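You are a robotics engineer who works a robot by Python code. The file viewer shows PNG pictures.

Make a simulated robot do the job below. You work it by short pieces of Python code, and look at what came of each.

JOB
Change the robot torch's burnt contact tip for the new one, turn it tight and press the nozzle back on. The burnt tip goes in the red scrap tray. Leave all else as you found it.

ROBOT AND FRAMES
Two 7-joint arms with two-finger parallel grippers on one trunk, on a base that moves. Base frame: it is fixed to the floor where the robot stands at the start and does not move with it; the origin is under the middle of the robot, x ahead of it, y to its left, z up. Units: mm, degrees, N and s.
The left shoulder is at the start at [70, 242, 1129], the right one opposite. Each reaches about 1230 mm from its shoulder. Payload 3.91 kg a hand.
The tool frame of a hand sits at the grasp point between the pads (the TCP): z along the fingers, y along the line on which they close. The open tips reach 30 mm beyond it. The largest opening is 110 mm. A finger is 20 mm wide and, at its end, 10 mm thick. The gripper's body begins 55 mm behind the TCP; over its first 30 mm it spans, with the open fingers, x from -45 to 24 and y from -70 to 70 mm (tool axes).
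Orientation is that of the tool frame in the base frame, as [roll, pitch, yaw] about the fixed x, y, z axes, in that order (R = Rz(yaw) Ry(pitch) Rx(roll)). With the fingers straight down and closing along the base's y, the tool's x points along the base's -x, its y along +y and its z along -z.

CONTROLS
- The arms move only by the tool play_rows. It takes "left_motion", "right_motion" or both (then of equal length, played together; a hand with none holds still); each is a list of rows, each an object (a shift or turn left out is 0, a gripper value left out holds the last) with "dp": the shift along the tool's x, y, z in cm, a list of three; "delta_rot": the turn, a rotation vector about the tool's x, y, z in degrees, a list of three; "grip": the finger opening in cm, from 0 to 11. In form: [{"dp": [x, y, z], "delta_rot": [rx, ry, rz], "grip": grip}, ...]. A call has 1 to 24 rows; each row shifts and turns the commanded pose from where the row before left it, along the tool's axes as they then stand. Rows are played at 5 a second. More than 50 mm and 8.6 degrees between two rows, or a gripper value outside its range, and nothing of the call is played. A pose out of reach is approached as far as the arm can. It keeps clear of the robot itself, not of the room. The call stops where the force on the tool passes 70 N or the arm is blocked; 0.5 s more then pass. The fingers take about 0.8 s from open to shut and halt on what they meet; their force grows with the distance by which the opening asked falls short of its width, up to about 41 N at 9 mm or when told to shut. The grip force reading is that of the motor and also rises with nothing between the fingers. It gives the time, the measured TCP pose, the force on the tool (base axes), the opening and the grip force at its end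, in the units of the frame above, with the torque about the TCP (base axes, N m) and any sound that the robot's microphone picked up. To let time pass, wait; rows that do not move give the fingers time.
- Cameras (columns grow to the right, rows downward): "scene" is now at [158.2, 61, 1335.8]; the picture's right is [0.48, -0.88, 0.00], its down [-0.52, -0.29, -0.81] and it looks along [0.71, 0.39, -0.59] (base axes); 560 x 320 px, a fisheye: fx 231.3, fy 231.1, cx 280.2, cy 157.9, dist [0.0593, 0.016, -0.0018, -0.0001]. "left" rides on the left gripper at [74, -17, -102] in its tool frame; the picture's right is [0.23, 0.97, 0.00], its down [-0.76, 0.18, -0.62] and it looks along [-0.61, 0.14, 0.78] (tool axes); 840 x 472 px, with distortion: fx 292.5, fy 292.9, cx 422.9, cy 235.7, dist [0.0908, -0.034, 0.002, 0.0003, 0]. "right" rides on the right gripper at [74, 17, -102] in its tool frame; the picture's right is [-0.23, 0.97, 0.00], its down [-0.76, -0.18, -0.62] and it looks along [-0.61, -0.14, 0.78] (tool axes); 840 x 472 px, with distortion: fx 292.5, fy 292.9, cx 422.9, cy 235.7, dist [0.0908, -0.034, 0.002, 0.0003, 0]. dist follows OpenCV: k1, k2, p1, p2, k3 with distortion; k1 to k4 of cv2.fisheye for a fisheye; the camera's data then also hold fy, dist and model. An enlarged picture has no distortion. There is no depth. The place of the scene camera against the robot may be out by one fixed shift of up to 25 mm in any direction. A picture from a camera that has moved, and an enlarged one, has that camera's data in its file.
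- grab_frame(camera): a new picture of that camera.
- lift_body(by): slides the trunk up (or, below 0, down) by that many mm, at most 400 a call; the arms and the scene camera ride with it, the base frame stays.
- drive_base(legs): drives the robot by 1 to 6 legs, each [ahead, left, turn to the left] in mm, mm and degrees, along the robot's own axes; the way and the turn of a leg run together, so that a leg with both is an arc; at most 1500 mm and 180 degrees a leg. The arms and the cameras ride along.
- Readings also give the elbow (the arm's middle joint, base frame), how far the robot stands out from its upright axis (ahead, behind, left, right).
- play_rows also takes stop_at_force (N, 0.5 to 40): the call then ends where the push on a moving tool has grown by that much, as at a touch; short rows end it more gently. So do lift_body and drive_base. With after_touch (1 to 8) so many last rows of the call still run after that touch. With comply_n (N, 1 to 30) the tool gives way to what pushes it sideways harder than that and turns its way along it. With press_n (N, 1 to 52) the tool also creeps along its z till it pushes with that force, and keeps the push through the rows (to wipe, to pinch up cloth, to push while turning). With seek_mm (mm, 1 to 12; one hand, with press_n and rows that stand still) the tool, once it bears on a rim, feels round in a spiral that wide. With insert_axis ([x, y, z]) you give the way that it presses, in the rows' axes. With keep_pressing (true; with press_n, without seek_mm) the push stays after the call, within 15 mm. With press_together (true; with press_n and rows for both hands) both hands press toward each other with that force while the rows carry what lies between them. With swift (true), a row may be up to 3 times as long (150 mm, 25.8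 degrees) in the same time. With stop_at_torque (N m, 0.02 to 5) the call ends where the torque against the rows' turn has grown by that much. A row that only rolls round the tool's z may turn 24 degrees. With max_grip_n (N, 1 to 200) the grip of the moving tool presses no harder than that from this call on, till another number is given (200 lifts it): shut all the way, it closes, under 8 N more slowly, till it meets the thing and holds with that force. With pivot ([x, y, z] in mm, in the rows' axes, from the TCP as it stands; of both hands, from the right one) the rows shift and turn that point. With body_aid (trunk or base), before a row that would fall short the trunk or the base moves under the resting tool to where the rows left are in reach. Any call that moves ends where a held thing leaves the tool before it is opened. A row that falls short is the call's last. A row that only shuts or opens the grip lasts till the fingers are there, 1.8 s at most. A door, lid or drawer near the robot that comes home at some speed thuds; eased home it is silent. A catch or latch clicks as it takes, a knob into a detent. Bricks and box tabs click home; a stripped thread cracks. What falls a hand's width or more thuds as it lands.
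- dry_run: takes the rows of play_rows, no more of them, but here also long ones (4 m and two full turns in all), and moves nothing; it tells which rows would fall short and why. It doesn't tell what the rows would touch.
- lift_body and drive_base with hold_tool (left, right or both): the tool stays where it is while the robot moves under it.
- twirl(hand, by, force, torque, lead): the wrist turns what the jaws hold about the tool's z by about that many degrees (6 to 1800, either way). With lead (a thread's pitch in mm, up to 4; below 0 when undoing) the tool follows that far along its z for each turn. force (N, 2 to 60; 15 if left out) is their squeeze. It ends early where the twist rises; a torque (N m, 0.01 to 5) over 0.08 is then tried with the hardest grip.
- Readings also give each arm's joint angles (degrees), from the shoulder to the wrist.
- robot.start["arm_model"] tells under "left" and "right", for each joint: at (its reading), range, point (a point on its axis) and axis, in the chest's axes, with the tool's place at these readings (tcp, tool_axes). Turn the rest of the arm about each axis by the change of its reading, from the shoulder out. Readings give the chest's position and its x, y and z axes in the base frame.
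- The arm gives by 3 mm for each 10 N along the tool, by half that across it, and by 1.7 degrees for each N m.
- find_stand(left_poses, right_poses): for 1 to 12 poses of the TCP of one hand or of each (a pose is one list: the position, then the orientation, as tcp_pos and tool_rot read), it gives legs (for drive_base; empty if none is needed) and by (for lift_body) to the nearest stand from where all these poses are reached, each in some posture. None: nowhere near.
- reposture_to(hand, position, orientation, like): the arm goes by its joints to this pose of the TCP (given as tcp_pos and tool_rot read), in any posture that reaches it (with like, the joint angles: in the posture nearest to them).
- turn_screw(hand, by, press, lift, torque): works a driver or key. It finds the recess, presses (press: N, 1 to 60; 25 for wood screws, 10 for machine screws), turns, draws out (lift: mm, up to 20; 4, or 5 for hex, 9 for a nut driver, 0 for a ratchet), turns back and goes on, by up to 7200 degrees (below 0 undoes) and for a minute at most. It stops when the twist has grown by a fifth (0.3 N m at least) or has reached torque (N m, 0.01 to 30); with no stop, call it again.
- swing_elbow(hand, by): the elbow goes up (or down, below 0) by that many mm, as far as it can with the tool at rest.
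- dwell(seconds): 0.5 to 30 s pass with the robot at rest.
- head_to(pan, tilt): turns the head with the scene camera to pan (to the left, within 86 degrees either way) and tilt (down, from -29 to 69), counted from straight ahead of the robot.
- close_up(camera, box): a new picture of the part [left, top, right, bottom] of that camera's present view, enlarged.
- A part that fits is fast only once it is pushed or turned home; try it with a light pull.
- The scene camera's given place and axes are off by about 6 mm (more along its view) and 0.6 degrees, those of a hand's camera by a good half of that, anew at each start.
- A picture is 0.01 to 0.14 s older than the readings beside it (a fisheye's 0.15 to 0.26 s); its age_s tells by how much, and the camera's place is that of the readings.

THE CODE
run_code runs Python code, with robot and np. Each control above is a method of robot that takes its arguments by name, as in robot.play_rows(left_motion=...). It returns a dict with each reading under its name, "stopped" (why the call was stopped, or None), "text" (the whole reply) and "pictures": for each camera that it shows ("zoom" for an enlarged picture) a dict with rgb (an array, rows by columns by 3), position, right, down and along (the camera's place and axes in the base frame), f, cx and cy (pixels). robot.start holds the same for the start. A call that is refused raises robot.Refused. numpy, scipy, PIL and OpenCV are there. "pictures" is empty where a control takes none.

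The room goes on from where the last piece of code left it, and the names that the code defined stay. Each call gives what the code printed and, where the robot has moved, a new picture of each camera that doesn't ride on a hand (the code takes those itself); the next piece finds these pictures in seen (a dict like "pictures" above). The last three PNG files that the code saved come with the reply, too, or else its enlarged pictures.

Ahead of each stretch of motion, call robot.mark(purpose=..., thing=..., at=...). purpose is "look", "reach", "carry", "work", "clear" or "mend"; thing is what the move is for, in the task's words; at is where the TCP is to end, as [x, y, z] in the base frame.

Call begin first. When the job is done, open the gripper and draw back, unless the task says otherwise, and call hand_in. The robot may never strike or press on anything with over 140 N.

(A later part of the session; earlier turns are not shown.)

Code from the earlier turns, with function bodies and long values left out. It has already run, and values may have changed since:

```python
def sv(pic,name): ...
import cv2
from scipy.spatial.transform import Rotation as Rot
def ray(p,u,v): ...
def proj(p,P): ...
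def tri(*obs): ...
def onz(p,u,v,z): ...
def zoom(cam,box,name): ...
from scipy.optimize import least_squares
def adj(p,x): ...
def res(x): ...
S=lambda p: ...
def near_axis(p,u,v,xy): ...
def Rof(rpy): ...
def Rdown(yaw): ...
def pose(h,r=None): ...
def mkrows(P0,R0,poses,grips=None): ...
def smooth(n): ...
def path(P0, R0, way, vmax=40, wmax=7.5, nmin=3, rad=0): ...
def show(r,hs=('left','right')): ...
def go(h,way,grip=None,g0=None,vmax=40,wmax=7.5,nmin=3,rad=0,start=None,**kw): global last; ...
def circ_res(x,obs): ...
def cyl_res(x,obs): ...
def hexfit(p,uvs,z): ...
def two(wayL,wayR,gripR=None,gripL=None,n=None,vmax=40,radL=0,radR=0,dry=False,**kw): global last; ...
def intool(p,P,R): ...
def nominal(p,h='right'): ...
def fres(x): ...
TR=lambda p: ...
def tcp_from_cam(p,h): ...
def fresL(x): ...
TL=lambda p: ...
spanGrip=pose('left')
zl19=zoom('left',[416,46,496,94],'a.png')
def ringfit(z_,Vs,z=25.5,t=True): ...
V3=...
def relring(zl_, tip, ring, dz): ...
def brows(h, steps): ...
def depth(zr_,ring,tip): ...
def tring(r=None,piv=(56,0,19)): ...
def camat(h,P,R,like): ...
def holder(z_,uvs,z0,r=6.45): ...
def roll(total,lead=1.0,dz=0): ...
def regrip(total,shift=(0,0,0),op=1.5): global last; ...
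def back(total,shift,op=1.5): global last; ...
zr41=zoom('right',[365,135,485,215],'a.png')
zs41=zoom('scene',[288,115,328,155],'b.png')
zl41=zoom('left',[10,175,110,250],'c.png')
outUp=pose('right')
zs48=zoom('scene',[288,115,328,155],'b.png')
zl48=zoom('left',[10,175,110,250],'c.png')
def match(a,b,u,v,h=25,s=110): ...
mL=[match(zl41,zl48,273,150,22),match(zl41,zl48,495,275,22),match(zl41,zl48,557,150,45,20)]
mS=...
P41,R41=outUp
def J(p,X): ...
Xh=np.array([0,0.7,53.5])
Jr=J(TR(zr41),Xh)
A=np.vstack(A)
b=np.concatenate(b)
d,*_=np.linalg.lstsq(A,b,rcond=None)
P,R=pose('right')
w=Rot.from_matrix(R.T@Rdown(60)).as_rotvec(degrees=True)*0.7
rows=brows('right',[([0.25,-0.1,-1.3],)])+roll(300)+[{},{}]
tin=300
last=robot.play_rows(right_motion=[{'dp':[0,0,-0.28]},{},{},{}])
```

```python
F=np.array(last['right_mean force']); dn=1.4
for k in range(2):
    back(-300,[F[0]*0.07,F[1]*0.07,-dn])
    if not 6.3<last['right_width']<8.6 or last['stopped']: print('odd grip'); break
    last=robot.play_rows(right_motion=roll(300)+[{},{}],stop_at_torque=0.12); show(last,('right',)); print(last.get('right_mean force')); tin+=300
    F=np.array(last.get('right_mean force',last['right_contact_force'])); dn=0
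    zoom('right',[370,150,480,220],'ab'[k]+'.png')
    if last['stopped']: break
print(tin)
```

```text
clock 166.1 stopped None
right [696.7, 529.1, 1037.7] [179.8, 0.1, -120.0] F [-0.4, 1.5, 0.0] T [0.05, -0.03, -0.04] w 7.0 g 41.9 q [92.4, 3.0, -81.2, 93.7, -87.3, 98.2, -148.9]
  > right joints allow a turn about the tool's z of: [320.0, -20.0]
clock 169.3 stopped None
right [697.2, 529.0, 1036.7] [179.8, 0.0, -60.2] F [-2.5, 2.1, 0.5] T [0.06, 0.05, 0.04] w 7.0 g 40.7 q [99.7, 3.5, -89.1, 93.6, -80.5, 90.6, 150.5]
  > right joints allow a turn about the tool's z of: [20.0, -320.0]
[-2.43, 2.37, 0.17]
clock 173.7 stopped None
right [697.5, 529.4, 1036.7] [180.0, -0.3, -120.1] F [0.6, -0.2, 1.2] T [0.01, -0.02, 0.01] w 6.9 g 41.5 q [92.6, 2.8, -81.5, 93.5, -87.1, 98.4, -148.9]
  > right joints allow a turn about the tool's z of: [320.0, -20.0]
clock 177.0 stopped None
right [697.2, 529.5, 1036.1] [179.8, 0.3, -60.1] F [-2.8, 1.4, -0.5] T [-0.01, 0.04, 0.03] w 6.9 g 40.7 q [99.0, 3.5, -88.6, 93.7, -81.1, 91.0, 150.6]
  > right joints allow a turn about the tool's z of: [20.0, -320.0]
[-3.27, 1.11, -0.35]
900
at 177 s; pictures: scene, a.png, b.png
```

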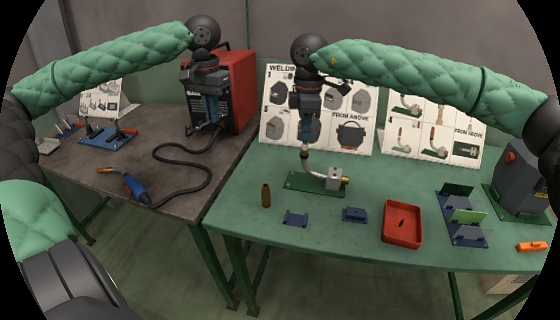

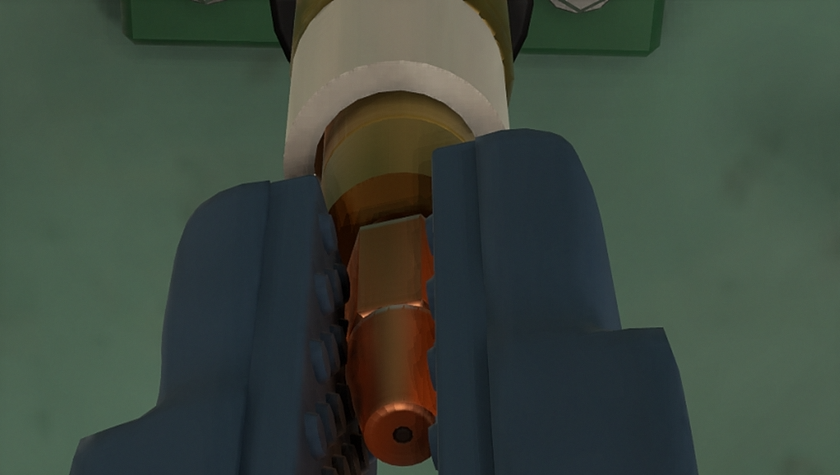

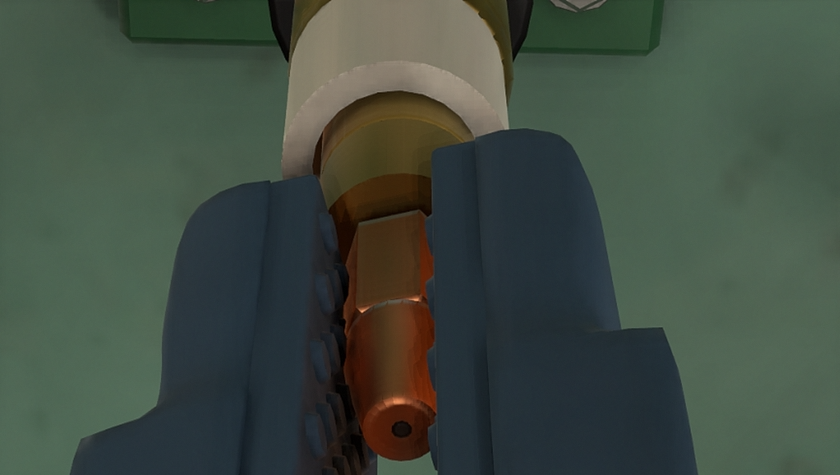

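```python
dn=0.2
for k in range(2):
    back(-300,[F[0]*0.05,F[1]*0.05,-dn])
    if not 6.3<last['right_width']<8.6 or last['stopped']: print('odd grip'); break
    last=robot.play_rows(right_motion=roll(300)+[{},{}],stop_at_torque=0.12); show(last,('right',)); print(last.get('right_mean force')); tin+=300
    F=np.array(last.get('right_mean force',last['right_contact_force'])); dn=0
    zoom('right',[370,150,480,220],'ab'[k]+'.png')
    if last['stopped']: break
print(tin)
```

```text
clock 181.6 stopped None
right [696.6, 530.4, 1037.2] [-180.0, -0.4, -120.2] F [1.3, -0.4, 0.0] T [-0.01, -0.01, 0.0] w 7.0 g 40.5 q [92.5, 2.9, -81.6, 93.7, -87.2, 98.4, -148.7]
  > right joints allow a turn about the tool's z of: [320.0, -20.0]
clock 184.9 stopped None
right [697.6, 529.0, 1036.0] [-179.9, 0.0, -60.2] F [2.1, -1.6, 1.4] T [-0.08, -0.08, 0.04] w 7.0 g 40.7 q [98.5, 3.5, -88.3, 93.8, -81.8, 91.4, 150.8]
  > right joints allow a turn about the tool's z of: [20.0, -320.0]
[2.43, -0.96, 1.93]
clock 189.3 stopped None
right [697.9, 528.6, 1034.7] [179.7, -0.2, -119.9] F [-0.6, -2.5, 0.9] T [-0.07, -0.01, 0.01] w 7.0 g 41.2 q [92.2, 2.9, -81.6, 93.7, -87.3, 98.2, -149.0]
  > right joints allow a turn about the tool's z of: [320.0, -20.0]
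clock 192.1 stopped stopped in row 12 (right hand): the torque grew by the amount asked; the commanded pose is now the measured one
right [698.1, 529.1, 1034.2] [179.9, 0.2, 11.5] F [-1.1, -0.4, 0.4] T [0.0, 0.03, -0.04] w 7.1 g 40.8 q [96.6, 3.4, -86.2, 93.7, -83.4, 93.4, 79.4]
  > right joints allow a turn about the tool's z of: [90.0, -250.0]
  > stopped in row 12 (right hand): the torque grew by the amount asked; the commanded pose is now the measured one
None
1500
at 192 s; pictures: scene, a.png, b.png
```

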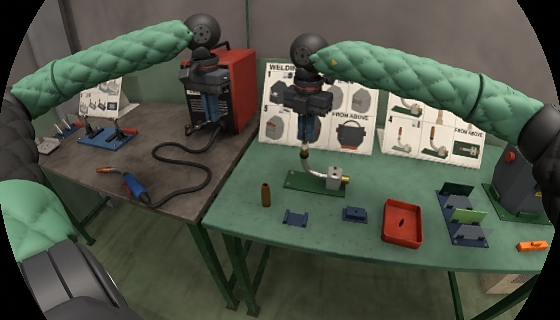

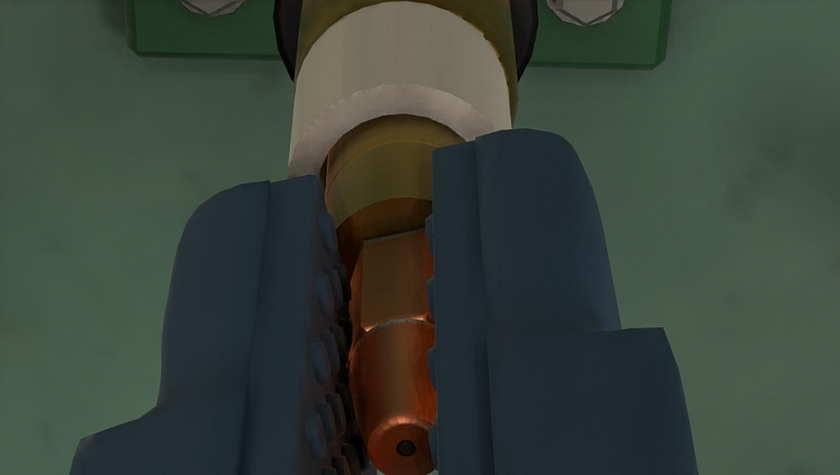

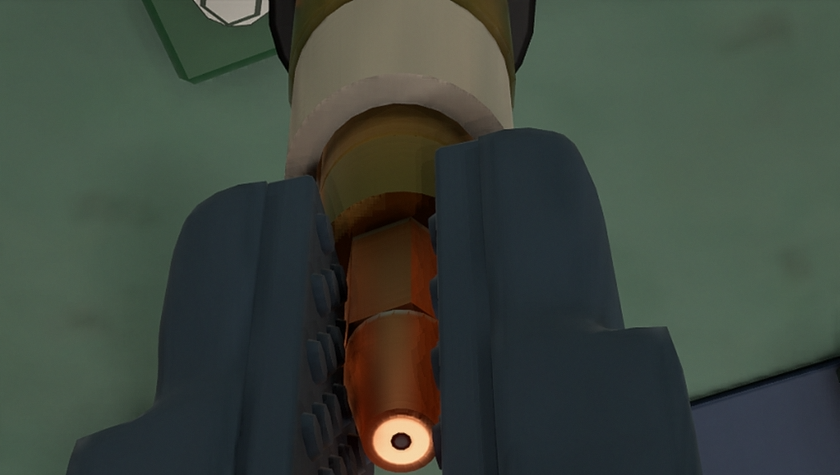

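```python
zr52=zoom('right',[370,150,480,220],'a.png')
P,R=pose('right'); q=TR(zr52)
a=onz(q,353,236,31);b=onz(q,412,217,31); e=R@(b-a); print('edge dir',np.degrees(np.arctan2(e[1],e[0]))%60,np.linalg.norm(e))
a=onz(q,349,326,20);b=onz(q,412,303,20); e=R@(b-a); print('edge dir',np.degrees(np.arctan2(e[1],e[0]))%60,np.linalg.norm(e))
zl52=zoom('left',[416,50,496,98],'b.png')
```

```text
edge dir 48.20205703242161 4.614629480001157
edge dir 51.21762328792383 4.756607657248139
at 192 s; pictures: a.png, b.png
```

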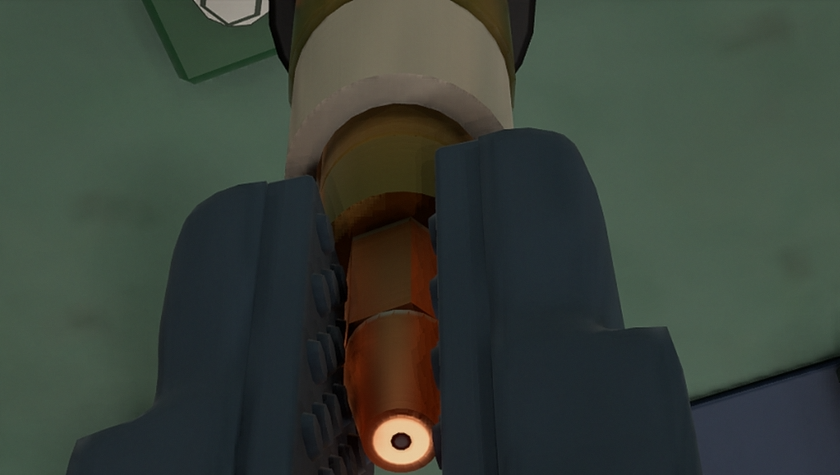

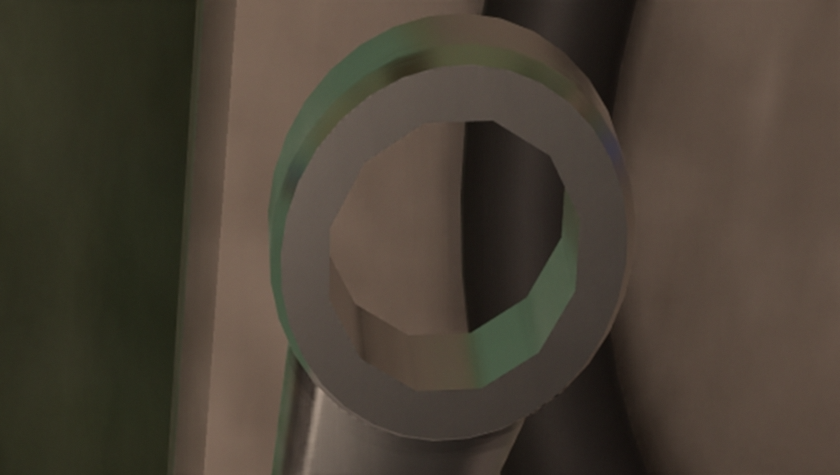

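```python
def ringpose(z_,top,bot,th=None,ref=None):
    q=TL(z_)
    def model(x):
        Rr=Rot.from_rotvec(x[3:6],degrees=True).as_matrix(); t=x[6] if th is None else th
        a=np.radians(-30*np.arange(12))
        T=np.c_[4.605*np.cos(a),4.605*np.sin(a),np.zeros(12)]
        return x[:3]+T@Rr.T, x[:3]+(T+[0,0,t])@Rr.T
    def f(x):
        A,B=model(x); out=[]
        for i,uv in top.items(): out+=list(proj(q,A[i])-uv)
        for i,uv in bot.items(): out+=list(proj(q,B[i])-uv)
        return np.array(out+([x[4]/0.1,x[3]/0.1] if th is None else [x[6]]))
    s=least_squares(f,[57,0,22,0,0,0,5.5]); print(s.x.round(2),np.abs(s.fun).max().round(1)); return s.x
x0=ringpose(zl19,dict(enumerate(V3)),{6:(399,336),7:(460,334),8:(511,299),9:(546,239)})
x1=ringpose(zl52,{0:(494,121),1:(425,124),2:(366,164),3:(331,231),4:(330,301),5:(361,359),6:(417,391),7:(481,388),8:(538,352),9:(576,287),10:(580,216),11:(551,155)},{5:(355,303),6:(407,335),7:(471,332),8:(525,298),9:(561,237)},th=x0[6])
```

```text
[ 5.711e+01 -1.000e-02  2.546e+01 -9.000e-02  6.000e-02 -6.300e-01
  6.220e+00] 2.0
[ 5.626e+01 -1.000e-02  1.946e+01  2.200e-01  5.750e+00 -9.300e-01
  0.000e+00] 2.7
at 192 s; pictures: none, as the robot has not moved
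```

```python
robot.mark(purpose='clear',thing='new contact tip',at=[647,305,1085])
last=robot.play_rows(right_motion=[{'grip':1.6}])
AX=np.array([698.1,530.1]); ringT=np.array([56.26,0,19.46])
Rs=Rdown(78.6)@Rot.from_euler('y',-5.75,degrees=True).as_matrix()
print(Rot.from_matrix(Rs).as_euler('xyz',degrees=True))
H=np.array([*AX,1038])-Rs@ringT; print(H)
n=20
PR,RR=pose('right'); PL,RL=pose('left')
b=path(PR,RR,[(PR+[0,0,50],RR),([647,305,1085],RR)],vmax=40,nmin=15,rad=0.3)
s_=smooth(13); yaws=np.r_[0,0,0,s_*178.5,[178.5]*4]
bP=[p for p,_ in b]+[b[-1][0]]*(n-len(b))
b=[(bP[i],RR@Rot.from_euler('z',-yaws[i],degrees=True).as_matrix()) for i in range(n)]
a=[(PL,RL)]*5+path(PL,RL,[(H+[-8,18,14],Rs),(H,Rs)],vmax=40,wmax=8,nmin=15,rad=0.5)
print(len(a),len(b))
L=mkrows(PL,RL,a);Rr=mkrows(PR,RR,b)
print(max(np.linalg.norm(r['delta_rot']) for r in L),max(np.linalg.norm(r['delta_rot']) for r in Rr))
for i in range(n):
    cl=a[i][0]+a[i][1]@[74,-17,-102]; cr=b[i][0]+b[i][1]@[74,17,-102]
    print(i,a[i][0].round(),b[i][0].round(),np.linalg.norm((a[i][0]-b[i][0])[:2]).round(),np.linalg.norm(cl-cr).round())
print(robot.dry_run(left_motion=L,right_motion=Rr)['text'])
```

```text
[ 180.      5.75 -101.4 ]
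[ 708.77888633  583.0613746  1062.99866771]
20 20
7.0280373210453 18.401786147652782
0 [ 590.  744. 1083.] [ 698.  530. 1045.] 240.0 323.0
1 [ 590.  744. 1083.] [ 698.  530. 1058.] 240.0 321.0
2 [ 590.  744. 1083.] [ 698.  530. 1074.] 240.0 321.0
3 [ 590.  744. 1083.] [ 696.  522. 1085.] 246.0 318.0
4 [ 590.  744. 1083.] [ 692.  501. 1085.] 263.0 317.0
5 [ 594.  739. 1083.] [ 686.  478. 1085.] 277.0 304.0
6 [ 599.  732. 1083.] [ 681.  454. 1085.] 290.0 283.0
7 [ 606.  723. 1082.] [ 675.  430. 1085.] 302.0 258.0
8 [ 614.  713. 1082.] [ 670.  406. 1085.] 312.0 232.0
9 [ 623.  701. 1081.] [ 665.  383. 1085.] 321.0 212.0
10 [ 633.  688. 1081.] [ 660.  361. 1085.] 328.0 205.0
11 [ 644.  675. 1080.] [ 656.  343. 1085.] 332.0 210.0
12 [ 654.  661. 1080.] [ 652.  327. 1085.] 334.0 223.0
13 [ 665.  648. 1079.] [ 649.  314. 1085.] 334.0 238.0
14 [ 675.  635. 1078.] [ 647.  305. 1085.] 331.0 250.0
15 [ 684.  623. 1078.] [ 647.  305. 1085.] 320.0 251.0
16 [ 692.  613. 1078.] [ 647.  305. 1085.] 311.0 247.0
17 [ 699.  603. 1076.] [ 647.  305. 1085.] 302.0 244.0
18 [ 704.  593. 1070.] [ 647.  305. 1085.] 293.0 240.0
19 [ 709.  583. 1063.] [ 647.  305. 1085.] 285.0 235.0
every row is in reach
at 194 s; pictures: scene
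```

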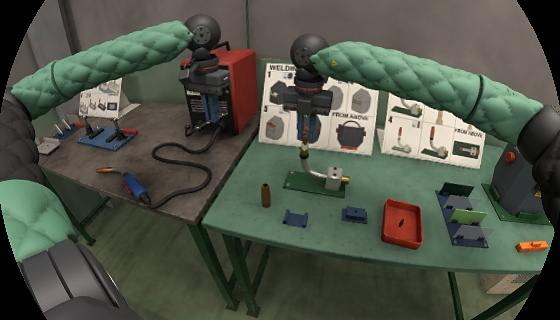

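```python
robot.mark(purpose='carry',thing='spanner',at=H.round(1).tolist())
last=robot.play_rows(left_motion=L,right_motion=Rr); show(last)
zl53=zoom('left',[412,40,500,96],'a.png')
zr53=zoom('right',[742,185,832,255],'c.png')
zs53=zoom('scene',[288,115,328,155],'b.png')
```

```text
Traceback (most recent call last):
  File "code85", line 3, in <module>
    last=robot.play_rows(left_motion=L,right_motion=Rr); show(last)
Refused: row 5 steps farther than a row can; nothing moved
at 194 s; pictures: scene
```

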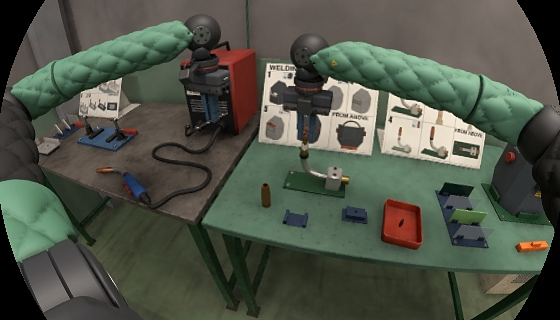

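```python
n=24
b=path(PR,RR,[(PR+[0,0,50],RR),([647,305,1085],RR)],vmax=40,nmin=17,rad=0.3)
w=np.ones(n); w[0]=w[-1]=0.4; yaws=np.cumsum(w)/w.sum()*178.5
bP=[p for p,_ in b]+[b[-1][0]]*(n-len(b))
b=[(bP[i],RR@Rot.from_euler('z',-yaws[i],degrees=True).as_matrix()) for i in range(n)]
a=[(PL,RL)]*8+path(PL,RL,[(H+[-8,18,14],Rs),(H,Rs)],vmax=40,wmax=8,nmin=16,rad=0.5)
L=mkrows(PL,RL,a);Rr=mkrows(PR,RR,b)
print(min(np.linalg.norm((a[i][0]+a[i][1]@[74,-17,-102])-(b[i][0]+b[i][1]@[74,17,-102])) for i in range(n)))
robot.mark(purpose='carry',thing='spanner',at=H.round(1).tolist())
last=robot.play_rows(left_motion=L,right_motion=Rr); show(last)
zl53=zoom('left',[412,40,500,96],'a.png')
zr53=zoom('right',[742,185,832,255],'c.png')
zs53=zoom('scene',[288,115,328,155],'b.png')
```

```text
211.04941431520953
clock 199.0 stopped None
left [708.3, 582.6, 1064.2] [-179.9, 6.0, -101.7] F [-1.0, 0.1, 0.0] T [-0.01, -0.02, -0.02] w 7.5 g 40.9 q [-34.4, 131.8, 35.4, 119.3, 111.7, -72.3, 129.0]
right [647.0, 302.9, 1082.9] [179.9, -0.1, -170.0] F [-0.1, 0.0, 1.2] T [-0.01, 0.0, 0.01] w 16.2 g 0.1 q [95.9, 26.7, -78.9, 117.3, -79.2, 99.6, -97.9]
  > left joints allow a turn about the tool's z of: [300.0, -50.0]
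  > right joints allow a turn about the tool's z of: [310.0, -70.0]
at 199 s; pictures: scene, a.png, c.png, b.png
```

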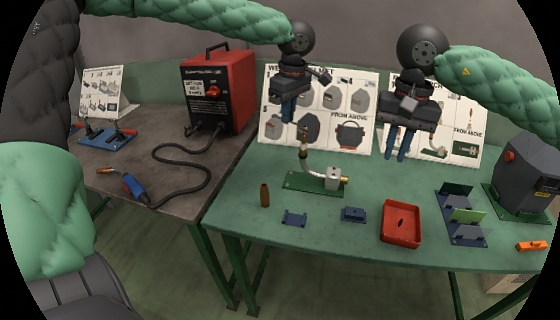

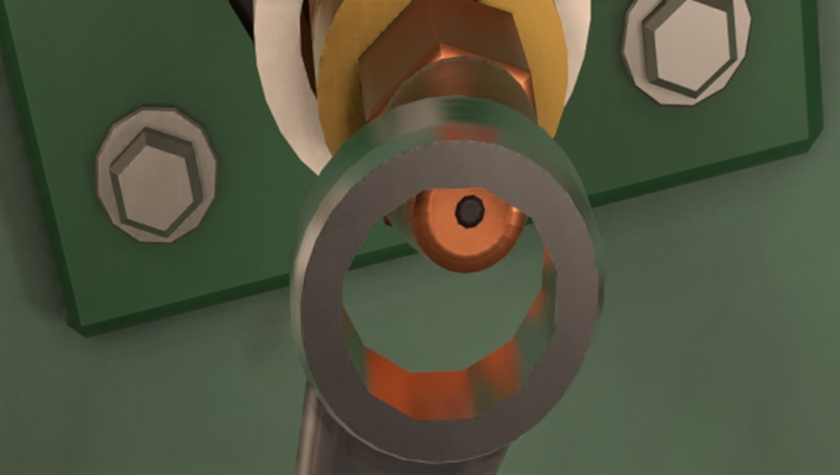

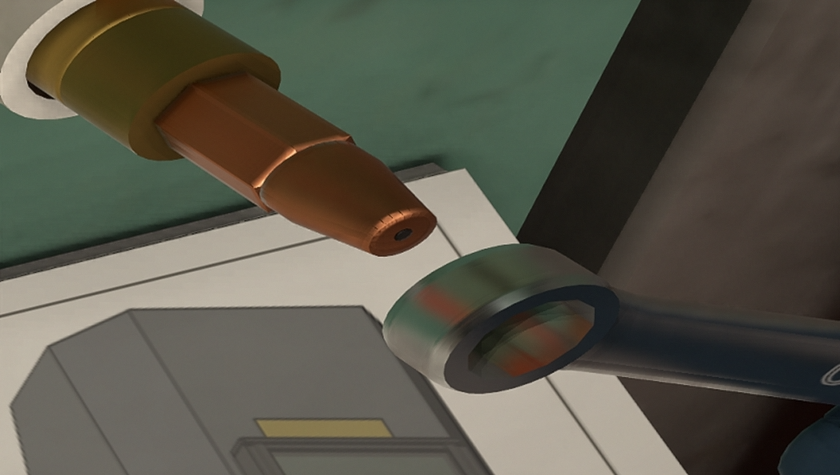

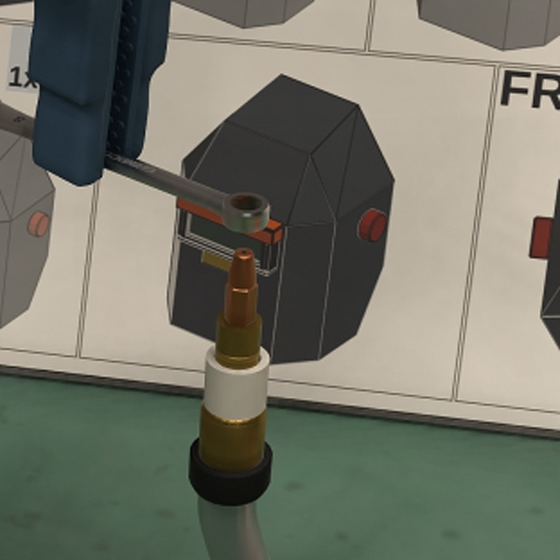

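```python
a=tri((zl53,469,211),(zr53,403,234)); b=tri((zl53,449,303),(zr53,531,339)); print(a,b,b[0]-a[0])
RZ=19.46; dz=(b[0]-a[0])[2]
off=relring(zl53,(469,211),(449,303),-dz)
P,R=pose('left'); print('base off',R@off)
ztop=a[0][2]
hexfit(zl53,[(364,116),(440,45),(527,70)],ztop-10.8)
hexfit(zr53,[(156,122),(193,84),(244,70)],ztop-22)
```

```text
(array([ 696.6,  531.3, 1025.8]), [0.4, 0.4]) (array([ 698.3,  531.1, 1039.6]), [0.4, 0.4]) [ 1.7 -0.2 13.8]
tip axis - ring (tool) [ 0.24  1.74 -0.03]
base off [-1.75113803e+00  1.14853891e-01 -3.12326897e-14]
centre [696.86 531.07] AF 7.67 corner dir mod60 45.7 res 0.12
centre [696.14 531.75] AF 7.81 corner dir mod60 48.2 res 0.09
at 199 s; pictures: none, as the robot has not moved
```

```python
robot.mark(purpose='work',thing='spanner',at=[708,582.5,1042])
st=[([-1.2,0.1,-1.5],[0,0,-0.8]),([-0.55,0,-3],[0,0,-0.7]),([0,0,-4],),([0,0,-3],),([0,0,-2],)]+[([0,0,-1.2],)]*8
last=robot.play_rows(left_motion=brows('left',st),pivot=ringT.tolist(),stop_at_force=4.5); show(last,('left',)); tring()
zl54=zoom('left',[412,48,500,104],'a.png')
zr54=zoom('right',[742,185,802,235],'c.png')
```

```text
clock 201.8 stopped stopped in row 11 (left hand): the force on the tool changed by as much as was asked; the commanded pose now lies on the row's line, as far along as the tool got
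left [707.8, 583.0, 1045.4] [-179.7, 5.7, -102.5] F [1.8, 0.1, 0.0] T [-0.03, -0.08, 0.09] w 7.5 g 40.7 q [-35.5, 131.6, 34.7, 119.9, 110.4, -70.6, 128.8]
  > left joints allow a turn about the tool's z of: [300.0, -50.0]
  > stopped in row 11 (left hand): the force on the tool changed by as much as was asked; the commanded pose now lies on the row's line, as far along as the tool got
torque at ring [-0.03 -0.04 -0.  ] F [1.8 0.1 0. ]
at 202 s; pictures: scene, a.png, c.png
```

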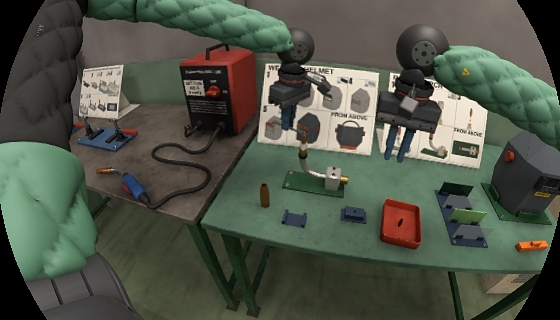

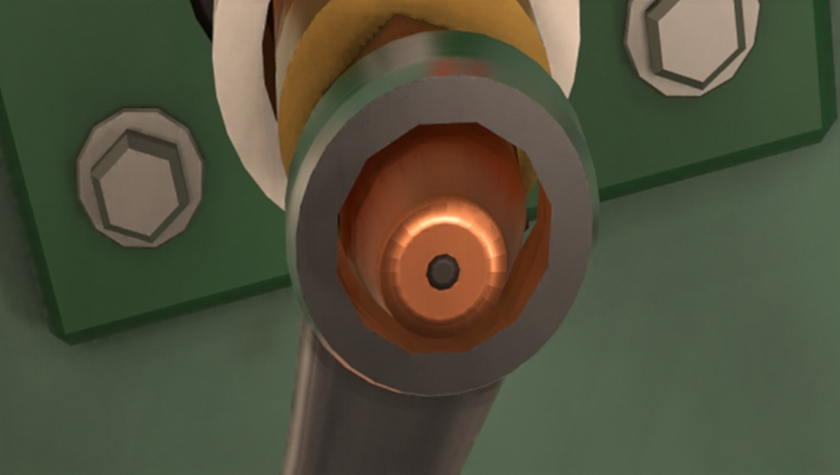

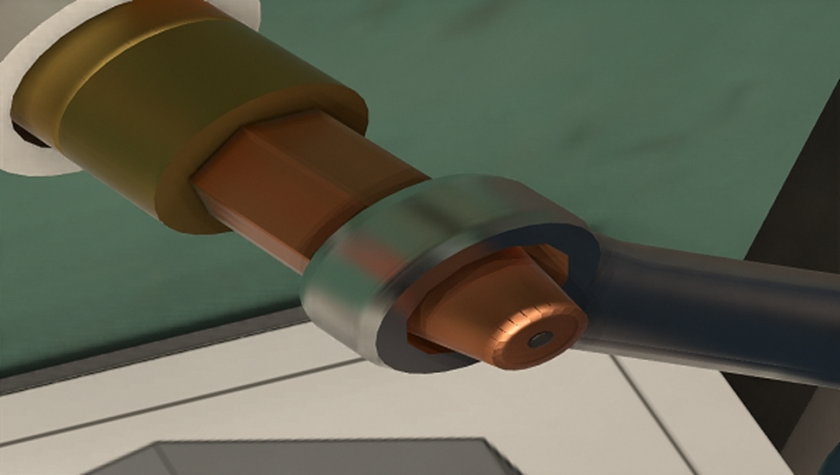

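```python
depth(zr54,(488,298),(540,339))
st=[([0.45,0,0],),([0,0,-0.7],[0,0,-0.5])]+[([0,0,-0.8],[0,0,-0.5])]*4
last=robot.play_rows(left_motion=brows('left',st),pivot=ringT.tolist(),stop_at_force=5); show(last,('left',)); tring()
zl55=zoom('left',[412,48,500,104],'a.png')
zr55=zoom('right',[742,185,802,235],'c.png')
```

```text
ring top below tip top 4.4 off 0.4
clock 203.4 stopped None
left [711.4, 582.3, 1041.7] [-179.8, 5.7, -105.0] F [2.8, -0.1, 0.7] T [-0.04, -0.07, 0.13] w 7.5 g 40.9 q [-36.0, 131.6, 34.9, 119.9, 109.9, -70.2, 126.6]
  > left joints allow a turn about the tool's z of: [300.0, -50.0]
torque at ring [-0.   -0.01 -0.02] F [ 2.8 -0.1  0.7]
at 203 s; pictures: scene, a.png, c.png
```

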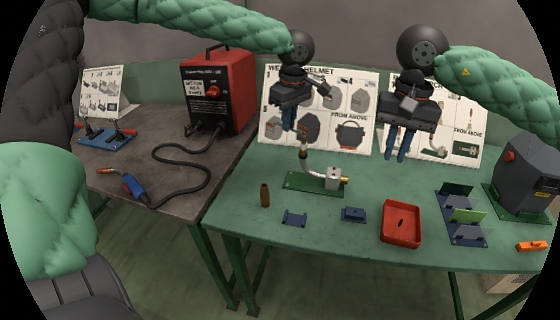

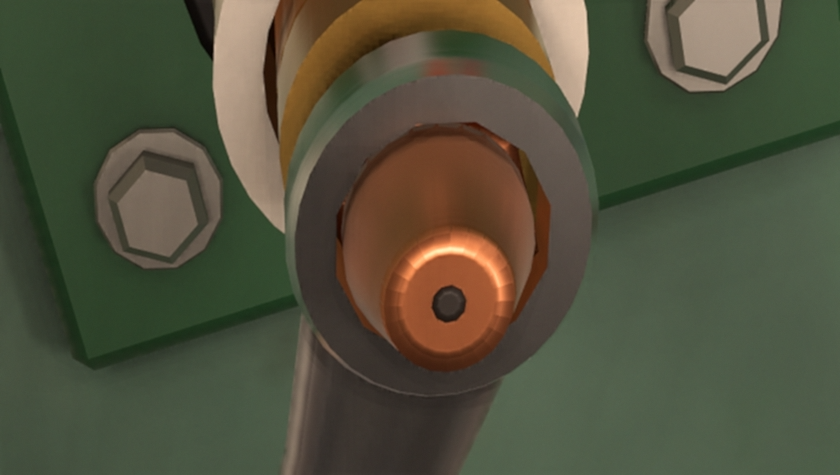

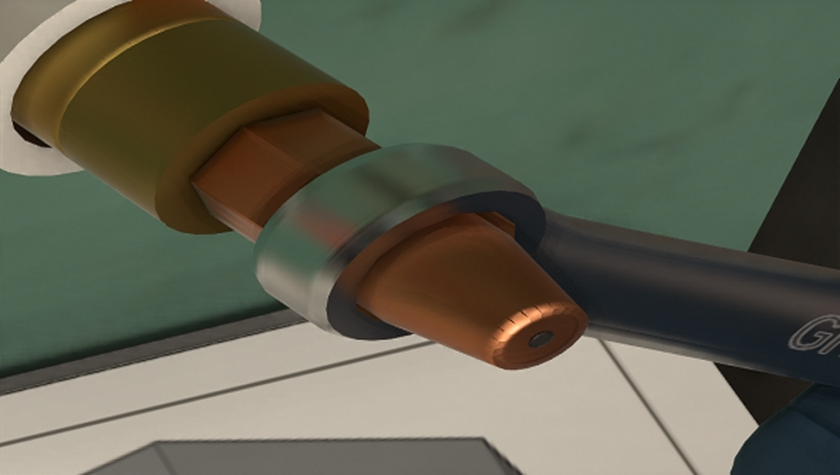

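```python
depth(zr55,(437,265),(540,339))
robot.mark(purpose='work',thing='new contact tip',at=[735,569,1040])
st=[([0.3,0,-1.0],[0,0,-1]),([0,0,-1.0],[0,0,-2])]+[([0,0,0],[0,0,-3])]*4
last=robot.play_rows(left_motion=brows('left',st)+[{},{}],pivot=ringT.tolist(),stop_at_force=12); show(last,('left',)); tring(piv=ringT)
zl56=zoom('left',[412,48,500,104],'a.png')
zr56=zoom('right',[742,185,802,235],'c.png')
```

```text
ring top below tip top 8.3 off 0.4
clock 205.2 stopped None
left [723.9, 577.3, 1039.1] [179.8, 5.9, -120.0] F [0.9, 2.5, 4.1] T [-0.02, -0.02, 0.29] w 7.6 g 40.8 q [-38.1, 131.8, 36.7, 118.6, 108.7, -69.8, 112.0]
  > left joints allow a turn about the tool's z of: [280.0, -70.0]
torque at ring [ 0.07 -0.09  0.32] F [0.56 2.16 3.06]
at 205 s; pictures: scene, a.png, c.png
```

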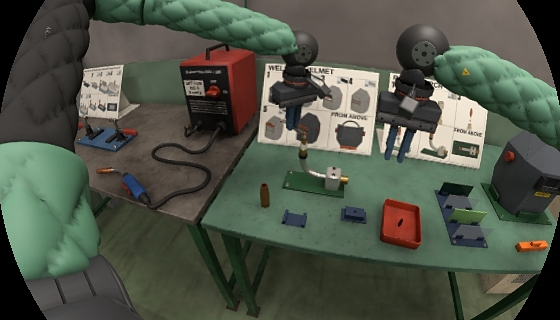

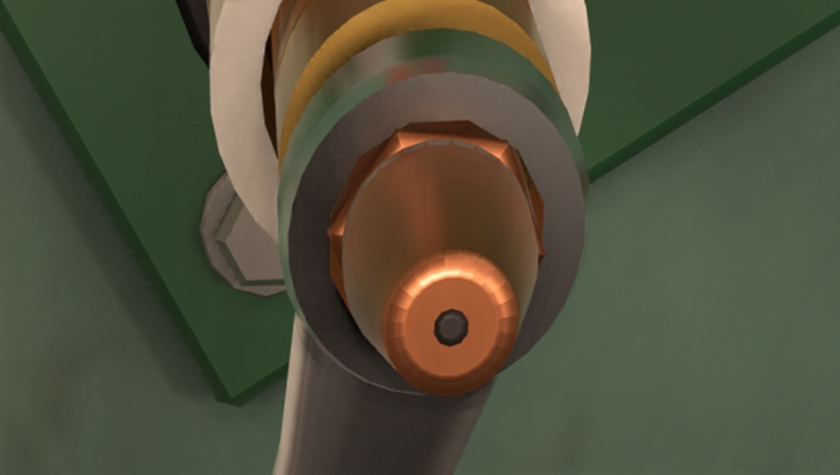

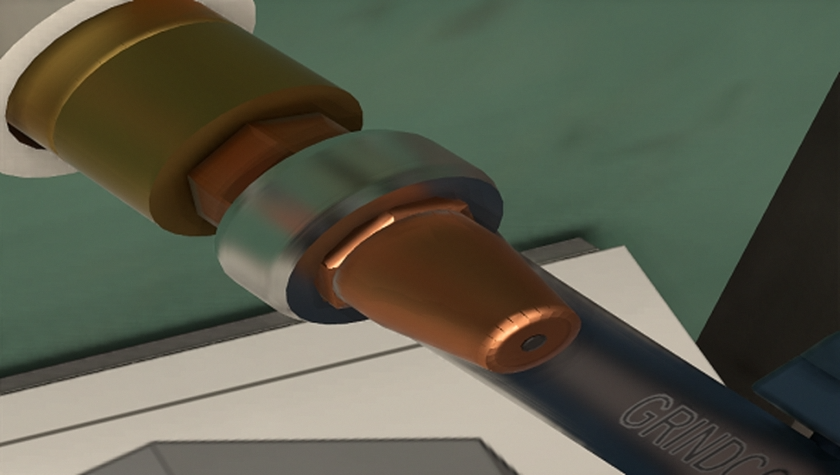

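```python
st=[([0,0.1,0.15],[0,0,-2.5])]*4
last=robot.play_rows(left_motion=brows('left',st)+[{},{}],pivot=ringT.tolist(),stop_at_force=12); show(last,('left',)); tring(piv=ringT)
zr57=zoom('right',[742,185,802,235],'c.png')
```

```text
clock 206.6 stopped None
left [731.1, 572.2, 1039.3] [179.8, 6.1, -129.9] F [-0.2, 2.1, -0.7] T [0.13, -0.02, 0.48] w 7.6 g 41.1 q [-39.1, 132.0, 37.9, 118.1, 108.0, -69.5, 102.8]
  > left joints allow a turn about the tool's z of: [270.0, -80.0]
torque at ring [ 0.05 -0.04  0.61] F [-1.02  2.64 -0.3 ]
at 207 s; pictures: scene, c.png
```

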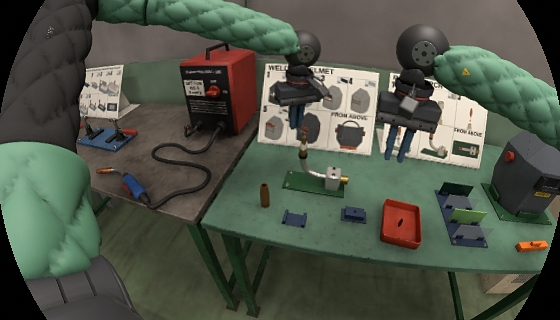

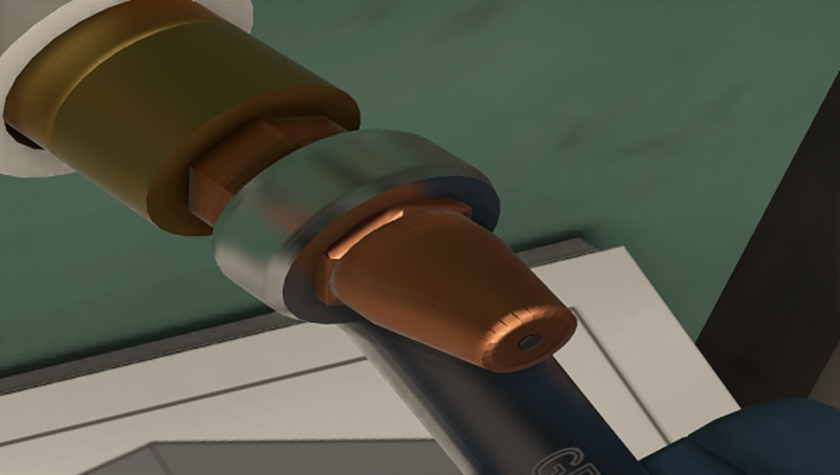

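```python
st=[([0,0,0],[0,0,-2.0])]*2
last=robot.play_rows(left_motion=brows('left',st)+[{},{},{}],pivot=ringT.tolist(),stop_at_force=10); show(last,('left',)); tring(piv=ringT)
zr58=zoom('right',[742,185,802,235],'c.png')
```

```text
clock 207.8 stopped None
left [731.4, 571.0, 1039.2] [179.5, 5.9, -133.4] F [-5.3, 7.0, 3.1] T [0.18, 0.17, 0.81] w 8.0 g 41.0 q [-40.1, 131.6, 39.1, 117.9, 107.6, -70.0, 99.5]
  > left joints allow a turn about the tool's z of: [270.0, -80.0]
torque at ring [ 0.13 -0.07  1.26] F [-5.36  6.39  2.88]
at 208 s; pictures: scene, c.png
```

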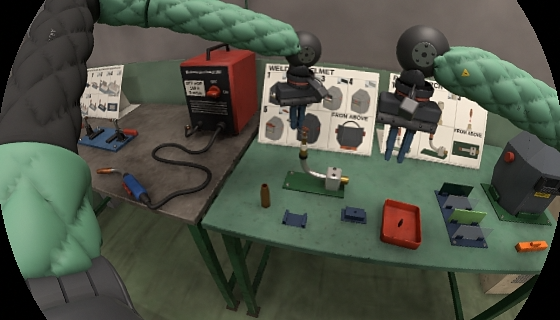

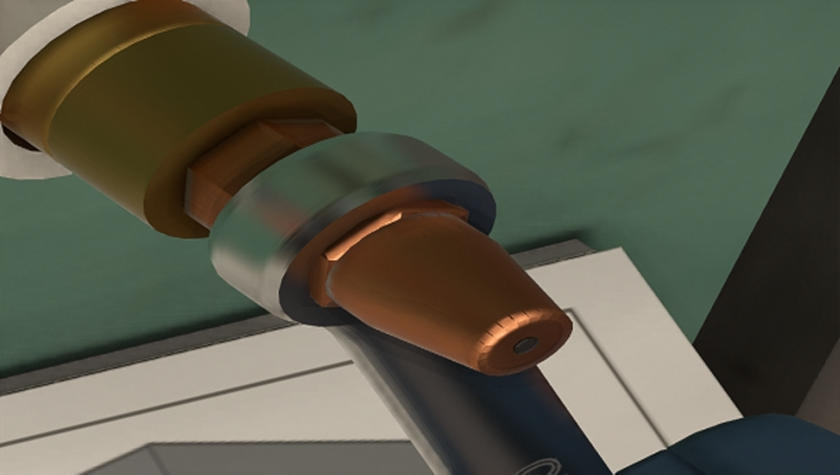

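```python
robot.mark(purpose='clear',thing='spanner',at=[726,576,1068])
st=[([0,0,0.1],[0,0,4.0])]*3
last=robot.play_rows(left_motion=brows('left',st)+[{},{}],pivot=ringT.tolist()); show(last,('left',)); tring(piv=ringT)
zr59=zoom('right',[742,185,802,235],'a.png')
F=np.array(last['left_mean force'])
st=[([F[0]*0.12,F[1]*0.12,1.0],),([0,0,2],),([0,0,2.5],),([0,0,3],),([0,0,4],),([0,0,5],),([0,0,5],),([0,0,5],)]
last=robot.play_rows(left_motion=brows('left',st),stop_at_force=8); show(last,('left',))
zl60=zoom('left',[416,50,496,98],'b.png')
zr60=zoom('right',[742,185,832,255],'c.png')
```

```text
clock 208.9 stopped None
left [726.1, 576.2, 1037.7] [-179.9, 5.8, -122.7] F [1.6, -0.6, -0.6] T [-0.01, -0.05, 0.11] w 7.6 g 40.9 q [-38.5, 131.5, 37.3, 118.6, 108.3, -69.7, 109.6]
  > left joints allow a turn about the tool's z of: [280.0, -70.0]
torque at ring [-0.05  0.01  0.05] F [ 1.27 -0.06 -0.84]
clock 210.9 stopped None
left [725.1, 576.6, 1066.5] [-180.0, 5.8, -122.7] F [-0.1, -0.3, 0.1] T [0.0, -0.04, 0.0] w 7.6 g 41.4 q [-36.5, 131.5, 38.0, 117.8, 110.5, -71.8, 108.2]
  > left joints allow a turn about the tool's z of: [280.0, -70.0]
at 211 s; pictures: scene, a.png, b.png, c.png
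```

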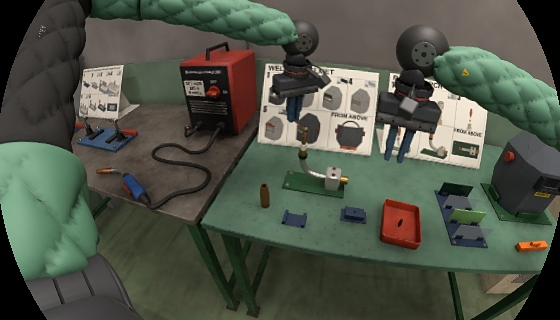

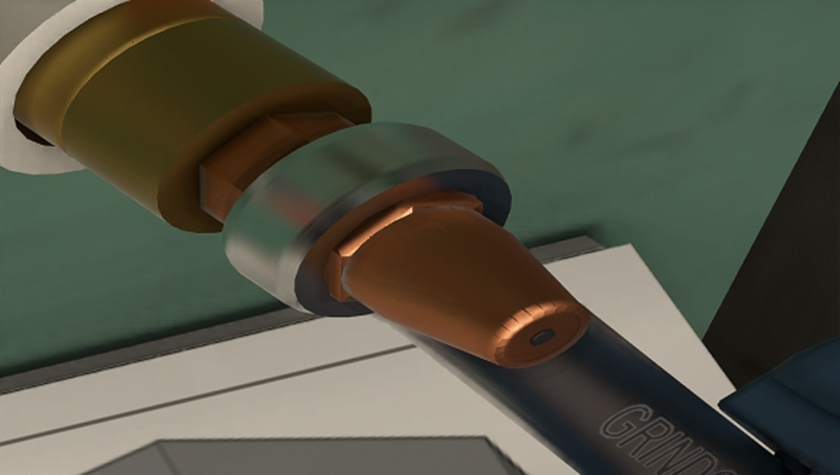

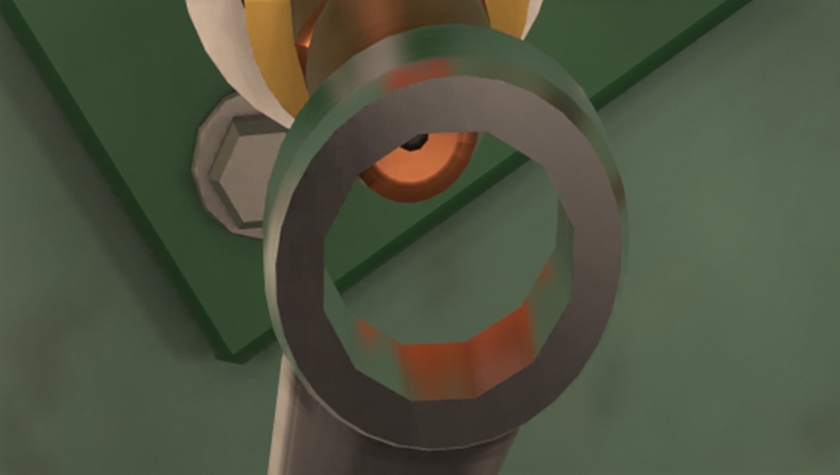

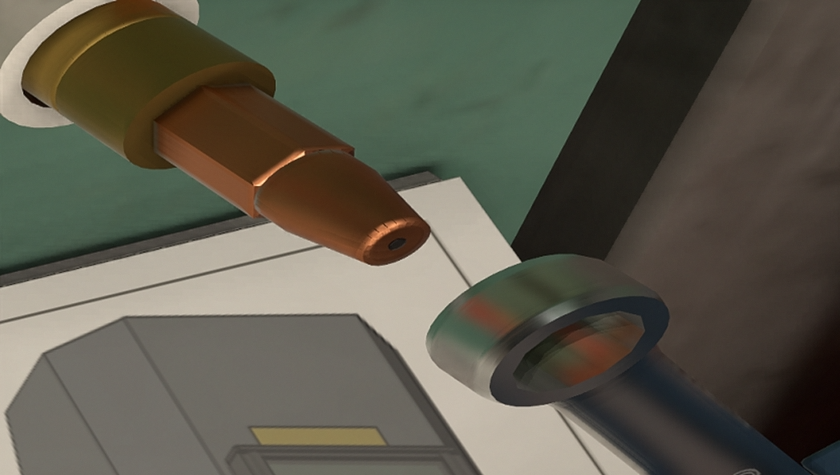

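```python
homeRing=spanGrip[0]+spanGrip[1]@np.array([57.1,0,25.5])
Rp=Rdown(23.8)@Rot.from_euler('y',-5.75,degrees=True).as_matrix()
Hp=homeRing-Rp@np.array([56.2,-0.3,19.3]); print(homeRing,Hp)
robot.mark(purpose='carry',thing='spanner',at=Hp.round(1).tolist())
Rm=Rdown(38)@Rot.from_euler('y',-5.75,degrees=True).as_matrix()
go('left',[([655,635,1066],Rm),(Hp+[5,0,85],Rp),(Hp+[0,0,9],Rp)],vmax=34,rad=0.7)
last=robot.play_rows(left_motion=brows('left',[([0,0,-3],)]+[([0,0,-1.5],)]*7),stop_at_force=3); show(last,('left',))
zs61=zoom('scene',[215,175,275,225],'b.png')
```

```text
[499.64108742 629.27479127 854.10053594] [548.9128416  651.33410748 878.93399741]
clock 214.0 stopped None
left [550.5, 649.5, 886.4] [179.9, 5.7, -156.0] F [0.2, 0.7, 0.2] T [-0.03, -0.03, 0.01] w 7.6 g 41.4 q [-34.9, 106.1, 22.9, 140.0, 82.1, -70.9, 84.1]
  > left joints allow a turn about the tool's z of: [250.0, -90.0]
clock 215.7 stopped stopped in row 6 (left hand): the force on the tool changed by as much as was asked; the commanded pose now lies on the row's line, as far along as the tool got
left [551.4, 648.7, 881.5] [179.9, 5.7, -156.0] F [0.5, 0.4, -0.4] T [0.01, 0.01, 0.03] w 7.6 g 40.7 q [-35.8, 106.6, 22.7, 139.7, 81.4, -70.0, 84.4]
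  > left joints allow a turn about the tool's z of: [250.0, -90.0]
  > stopped in row 6 (left hand): the force on the tool changed by as much as was asked; the commanded pose now lies on the row's line, as far along as the tool got
at 216 s; pictures: scene, b.png
```

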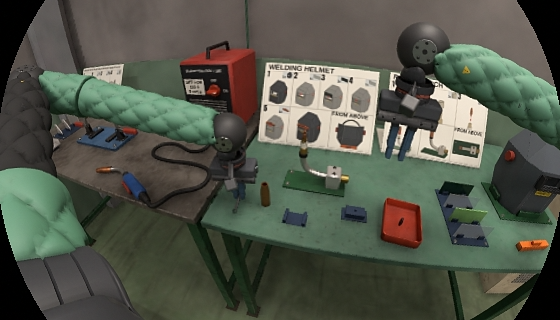

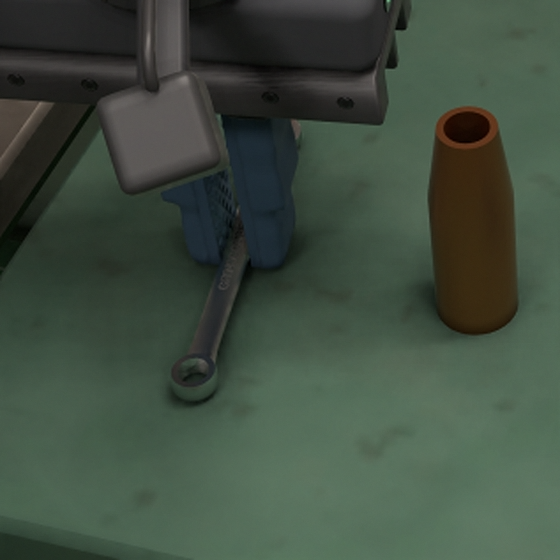

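```python
robot.mark(purpose='clear',thing='spanner',at=[551,649,960])
last=robot.play_rows(left_motion=[{'grip':2.0}])
P,R=pose('left')
robot.mark(purpose='reach',thing='nozzle',at=[570.3,575.3,886])
ps=path(P,R,[(P+[0,0,88],Rdown(24.5)),([570.3,575.3,972],Rdown(25))],vmax=28,rad=0.8)
n=len(ps); gr=[min(4.6,2.0+max(0,i-1)*0.6) for i in range(n)]
for p_,_ in ps: print(p_.round())
last=robot.play_rows(left_motion=mkrows(P,R,ps,gr)); show(last,('left',))
l62=robot.grab_frame(camera='left')['pictures']['left']; sv(l62,'a.png')
zl62=zoom('left',[350,95,500,225],'b.png')
```

```text
[549. 650. 892.]
[549. 650. 908.]
[549. 650. 928.]
[549. 650. 951.]
[552. 640. 966.]
[558. 621. 970.]
[563. 601. 971.]
[568. 585. 972.]
[570. 575. 972.]
clock 218.7 stopped None
left [568.8, 574.9, 970.2] [179.9, -0.1, -154.9] F [0.1, -0.3, 0.1] T [-0.01, 0.03, 0.02] w 45.9 g 0.1 q [-35.0, 118.9, 32.7, 137.6, 101.8, -69.2, 86.8]
  > left joints allow a turn about the tool's z of: [260.0, -100.0]
at 219 s; pictures: scene, a.png, b.png
```

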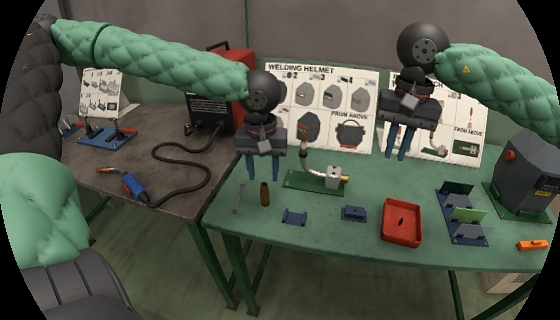

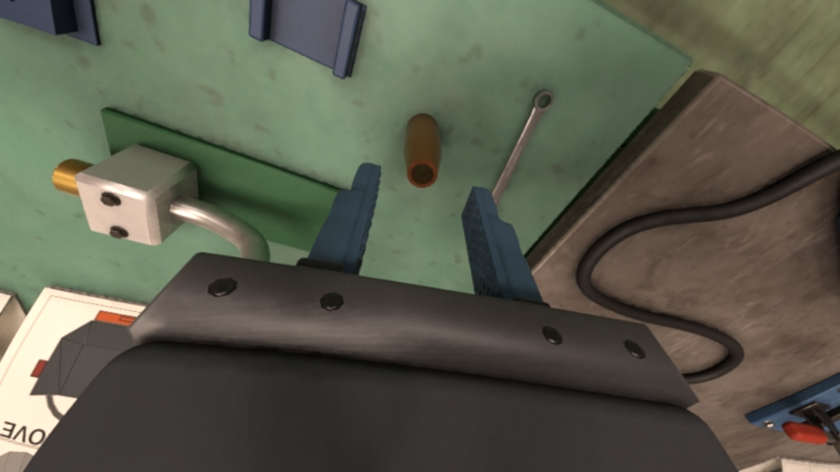

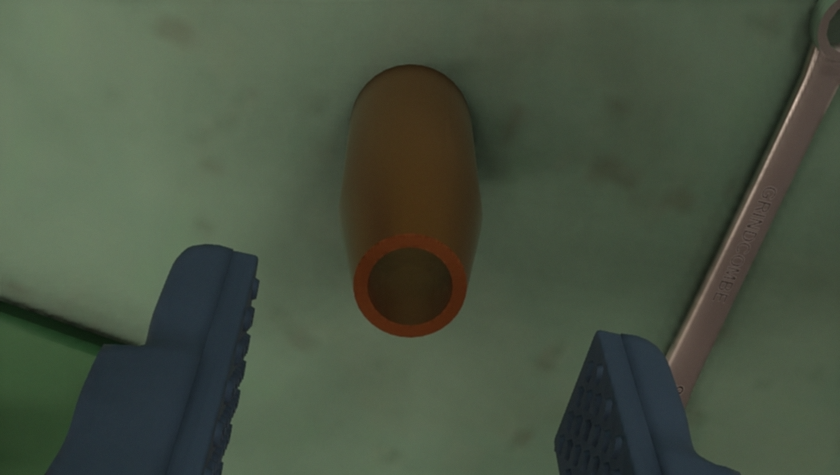

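```python
P,R=pose('left'); q=TL(zl62)
zt=P[2]-925
c=onz(q,410,286,zt); print(c)
obs=[(q,412,64),(q,370,80),(q,452,80),(q,353,108),(q,469,108)]
s=least_squares(lambda x:circ_res([x[0],x[1],zt+75,x[2]],obs),[0,0,12.5]); print(s.x)
T=P+R@np.array([(c[0]+s.x[0])/2,(c[1]+s.x[1])/2,0]); T[2]=886; print(T)
go('left',[(T,Rdown(25))],grip=3.6,vmax=22)
last=robot.play_rows(left_motion=[{'grip':0},{},{}]); show(last,('left',))
zl63=zoom('left',[340,120,510,290],'b.png')
zs63=zoom('scene',[235,165,290,220],'a.png')
```

```text
[ 2.80175258 -1.49939314 45.2       ]
[ 0.66582736 -1.04238375 12.28940969]
[567.76904211 573.01365161 886.        ]
clock 220.4 stopped None
left [569.1, 573.5, 887.3] [179.9, -0.1, -155.1] F [0.8, -0.4, -0.1] T [-0.01, 0.05, -0.01] w 36.0 g 0.0 q [-43.6, 121.2, 30.0, 137.4, 92.3, -62.0, 91.1]
  > left joints allow a turn about the tool's z of: [260.0, -80.0]
clock 221.6 stopped None
left [568.6, 573.0, 887.4] [179.8, 0.4, -154.9] F [-0.4, 0.4, 0.9] T [-0.02, -0.03, -0.02] w 24.2 g 41.0 q [-43.6, 121.3, 29.9, 137.7, 91.8, -61.9, 91.6]
  > left joints allow a turn about the tool's z of: [260.0, -80.0]
at 222 s; pictures: scene, b.png, a.png
```

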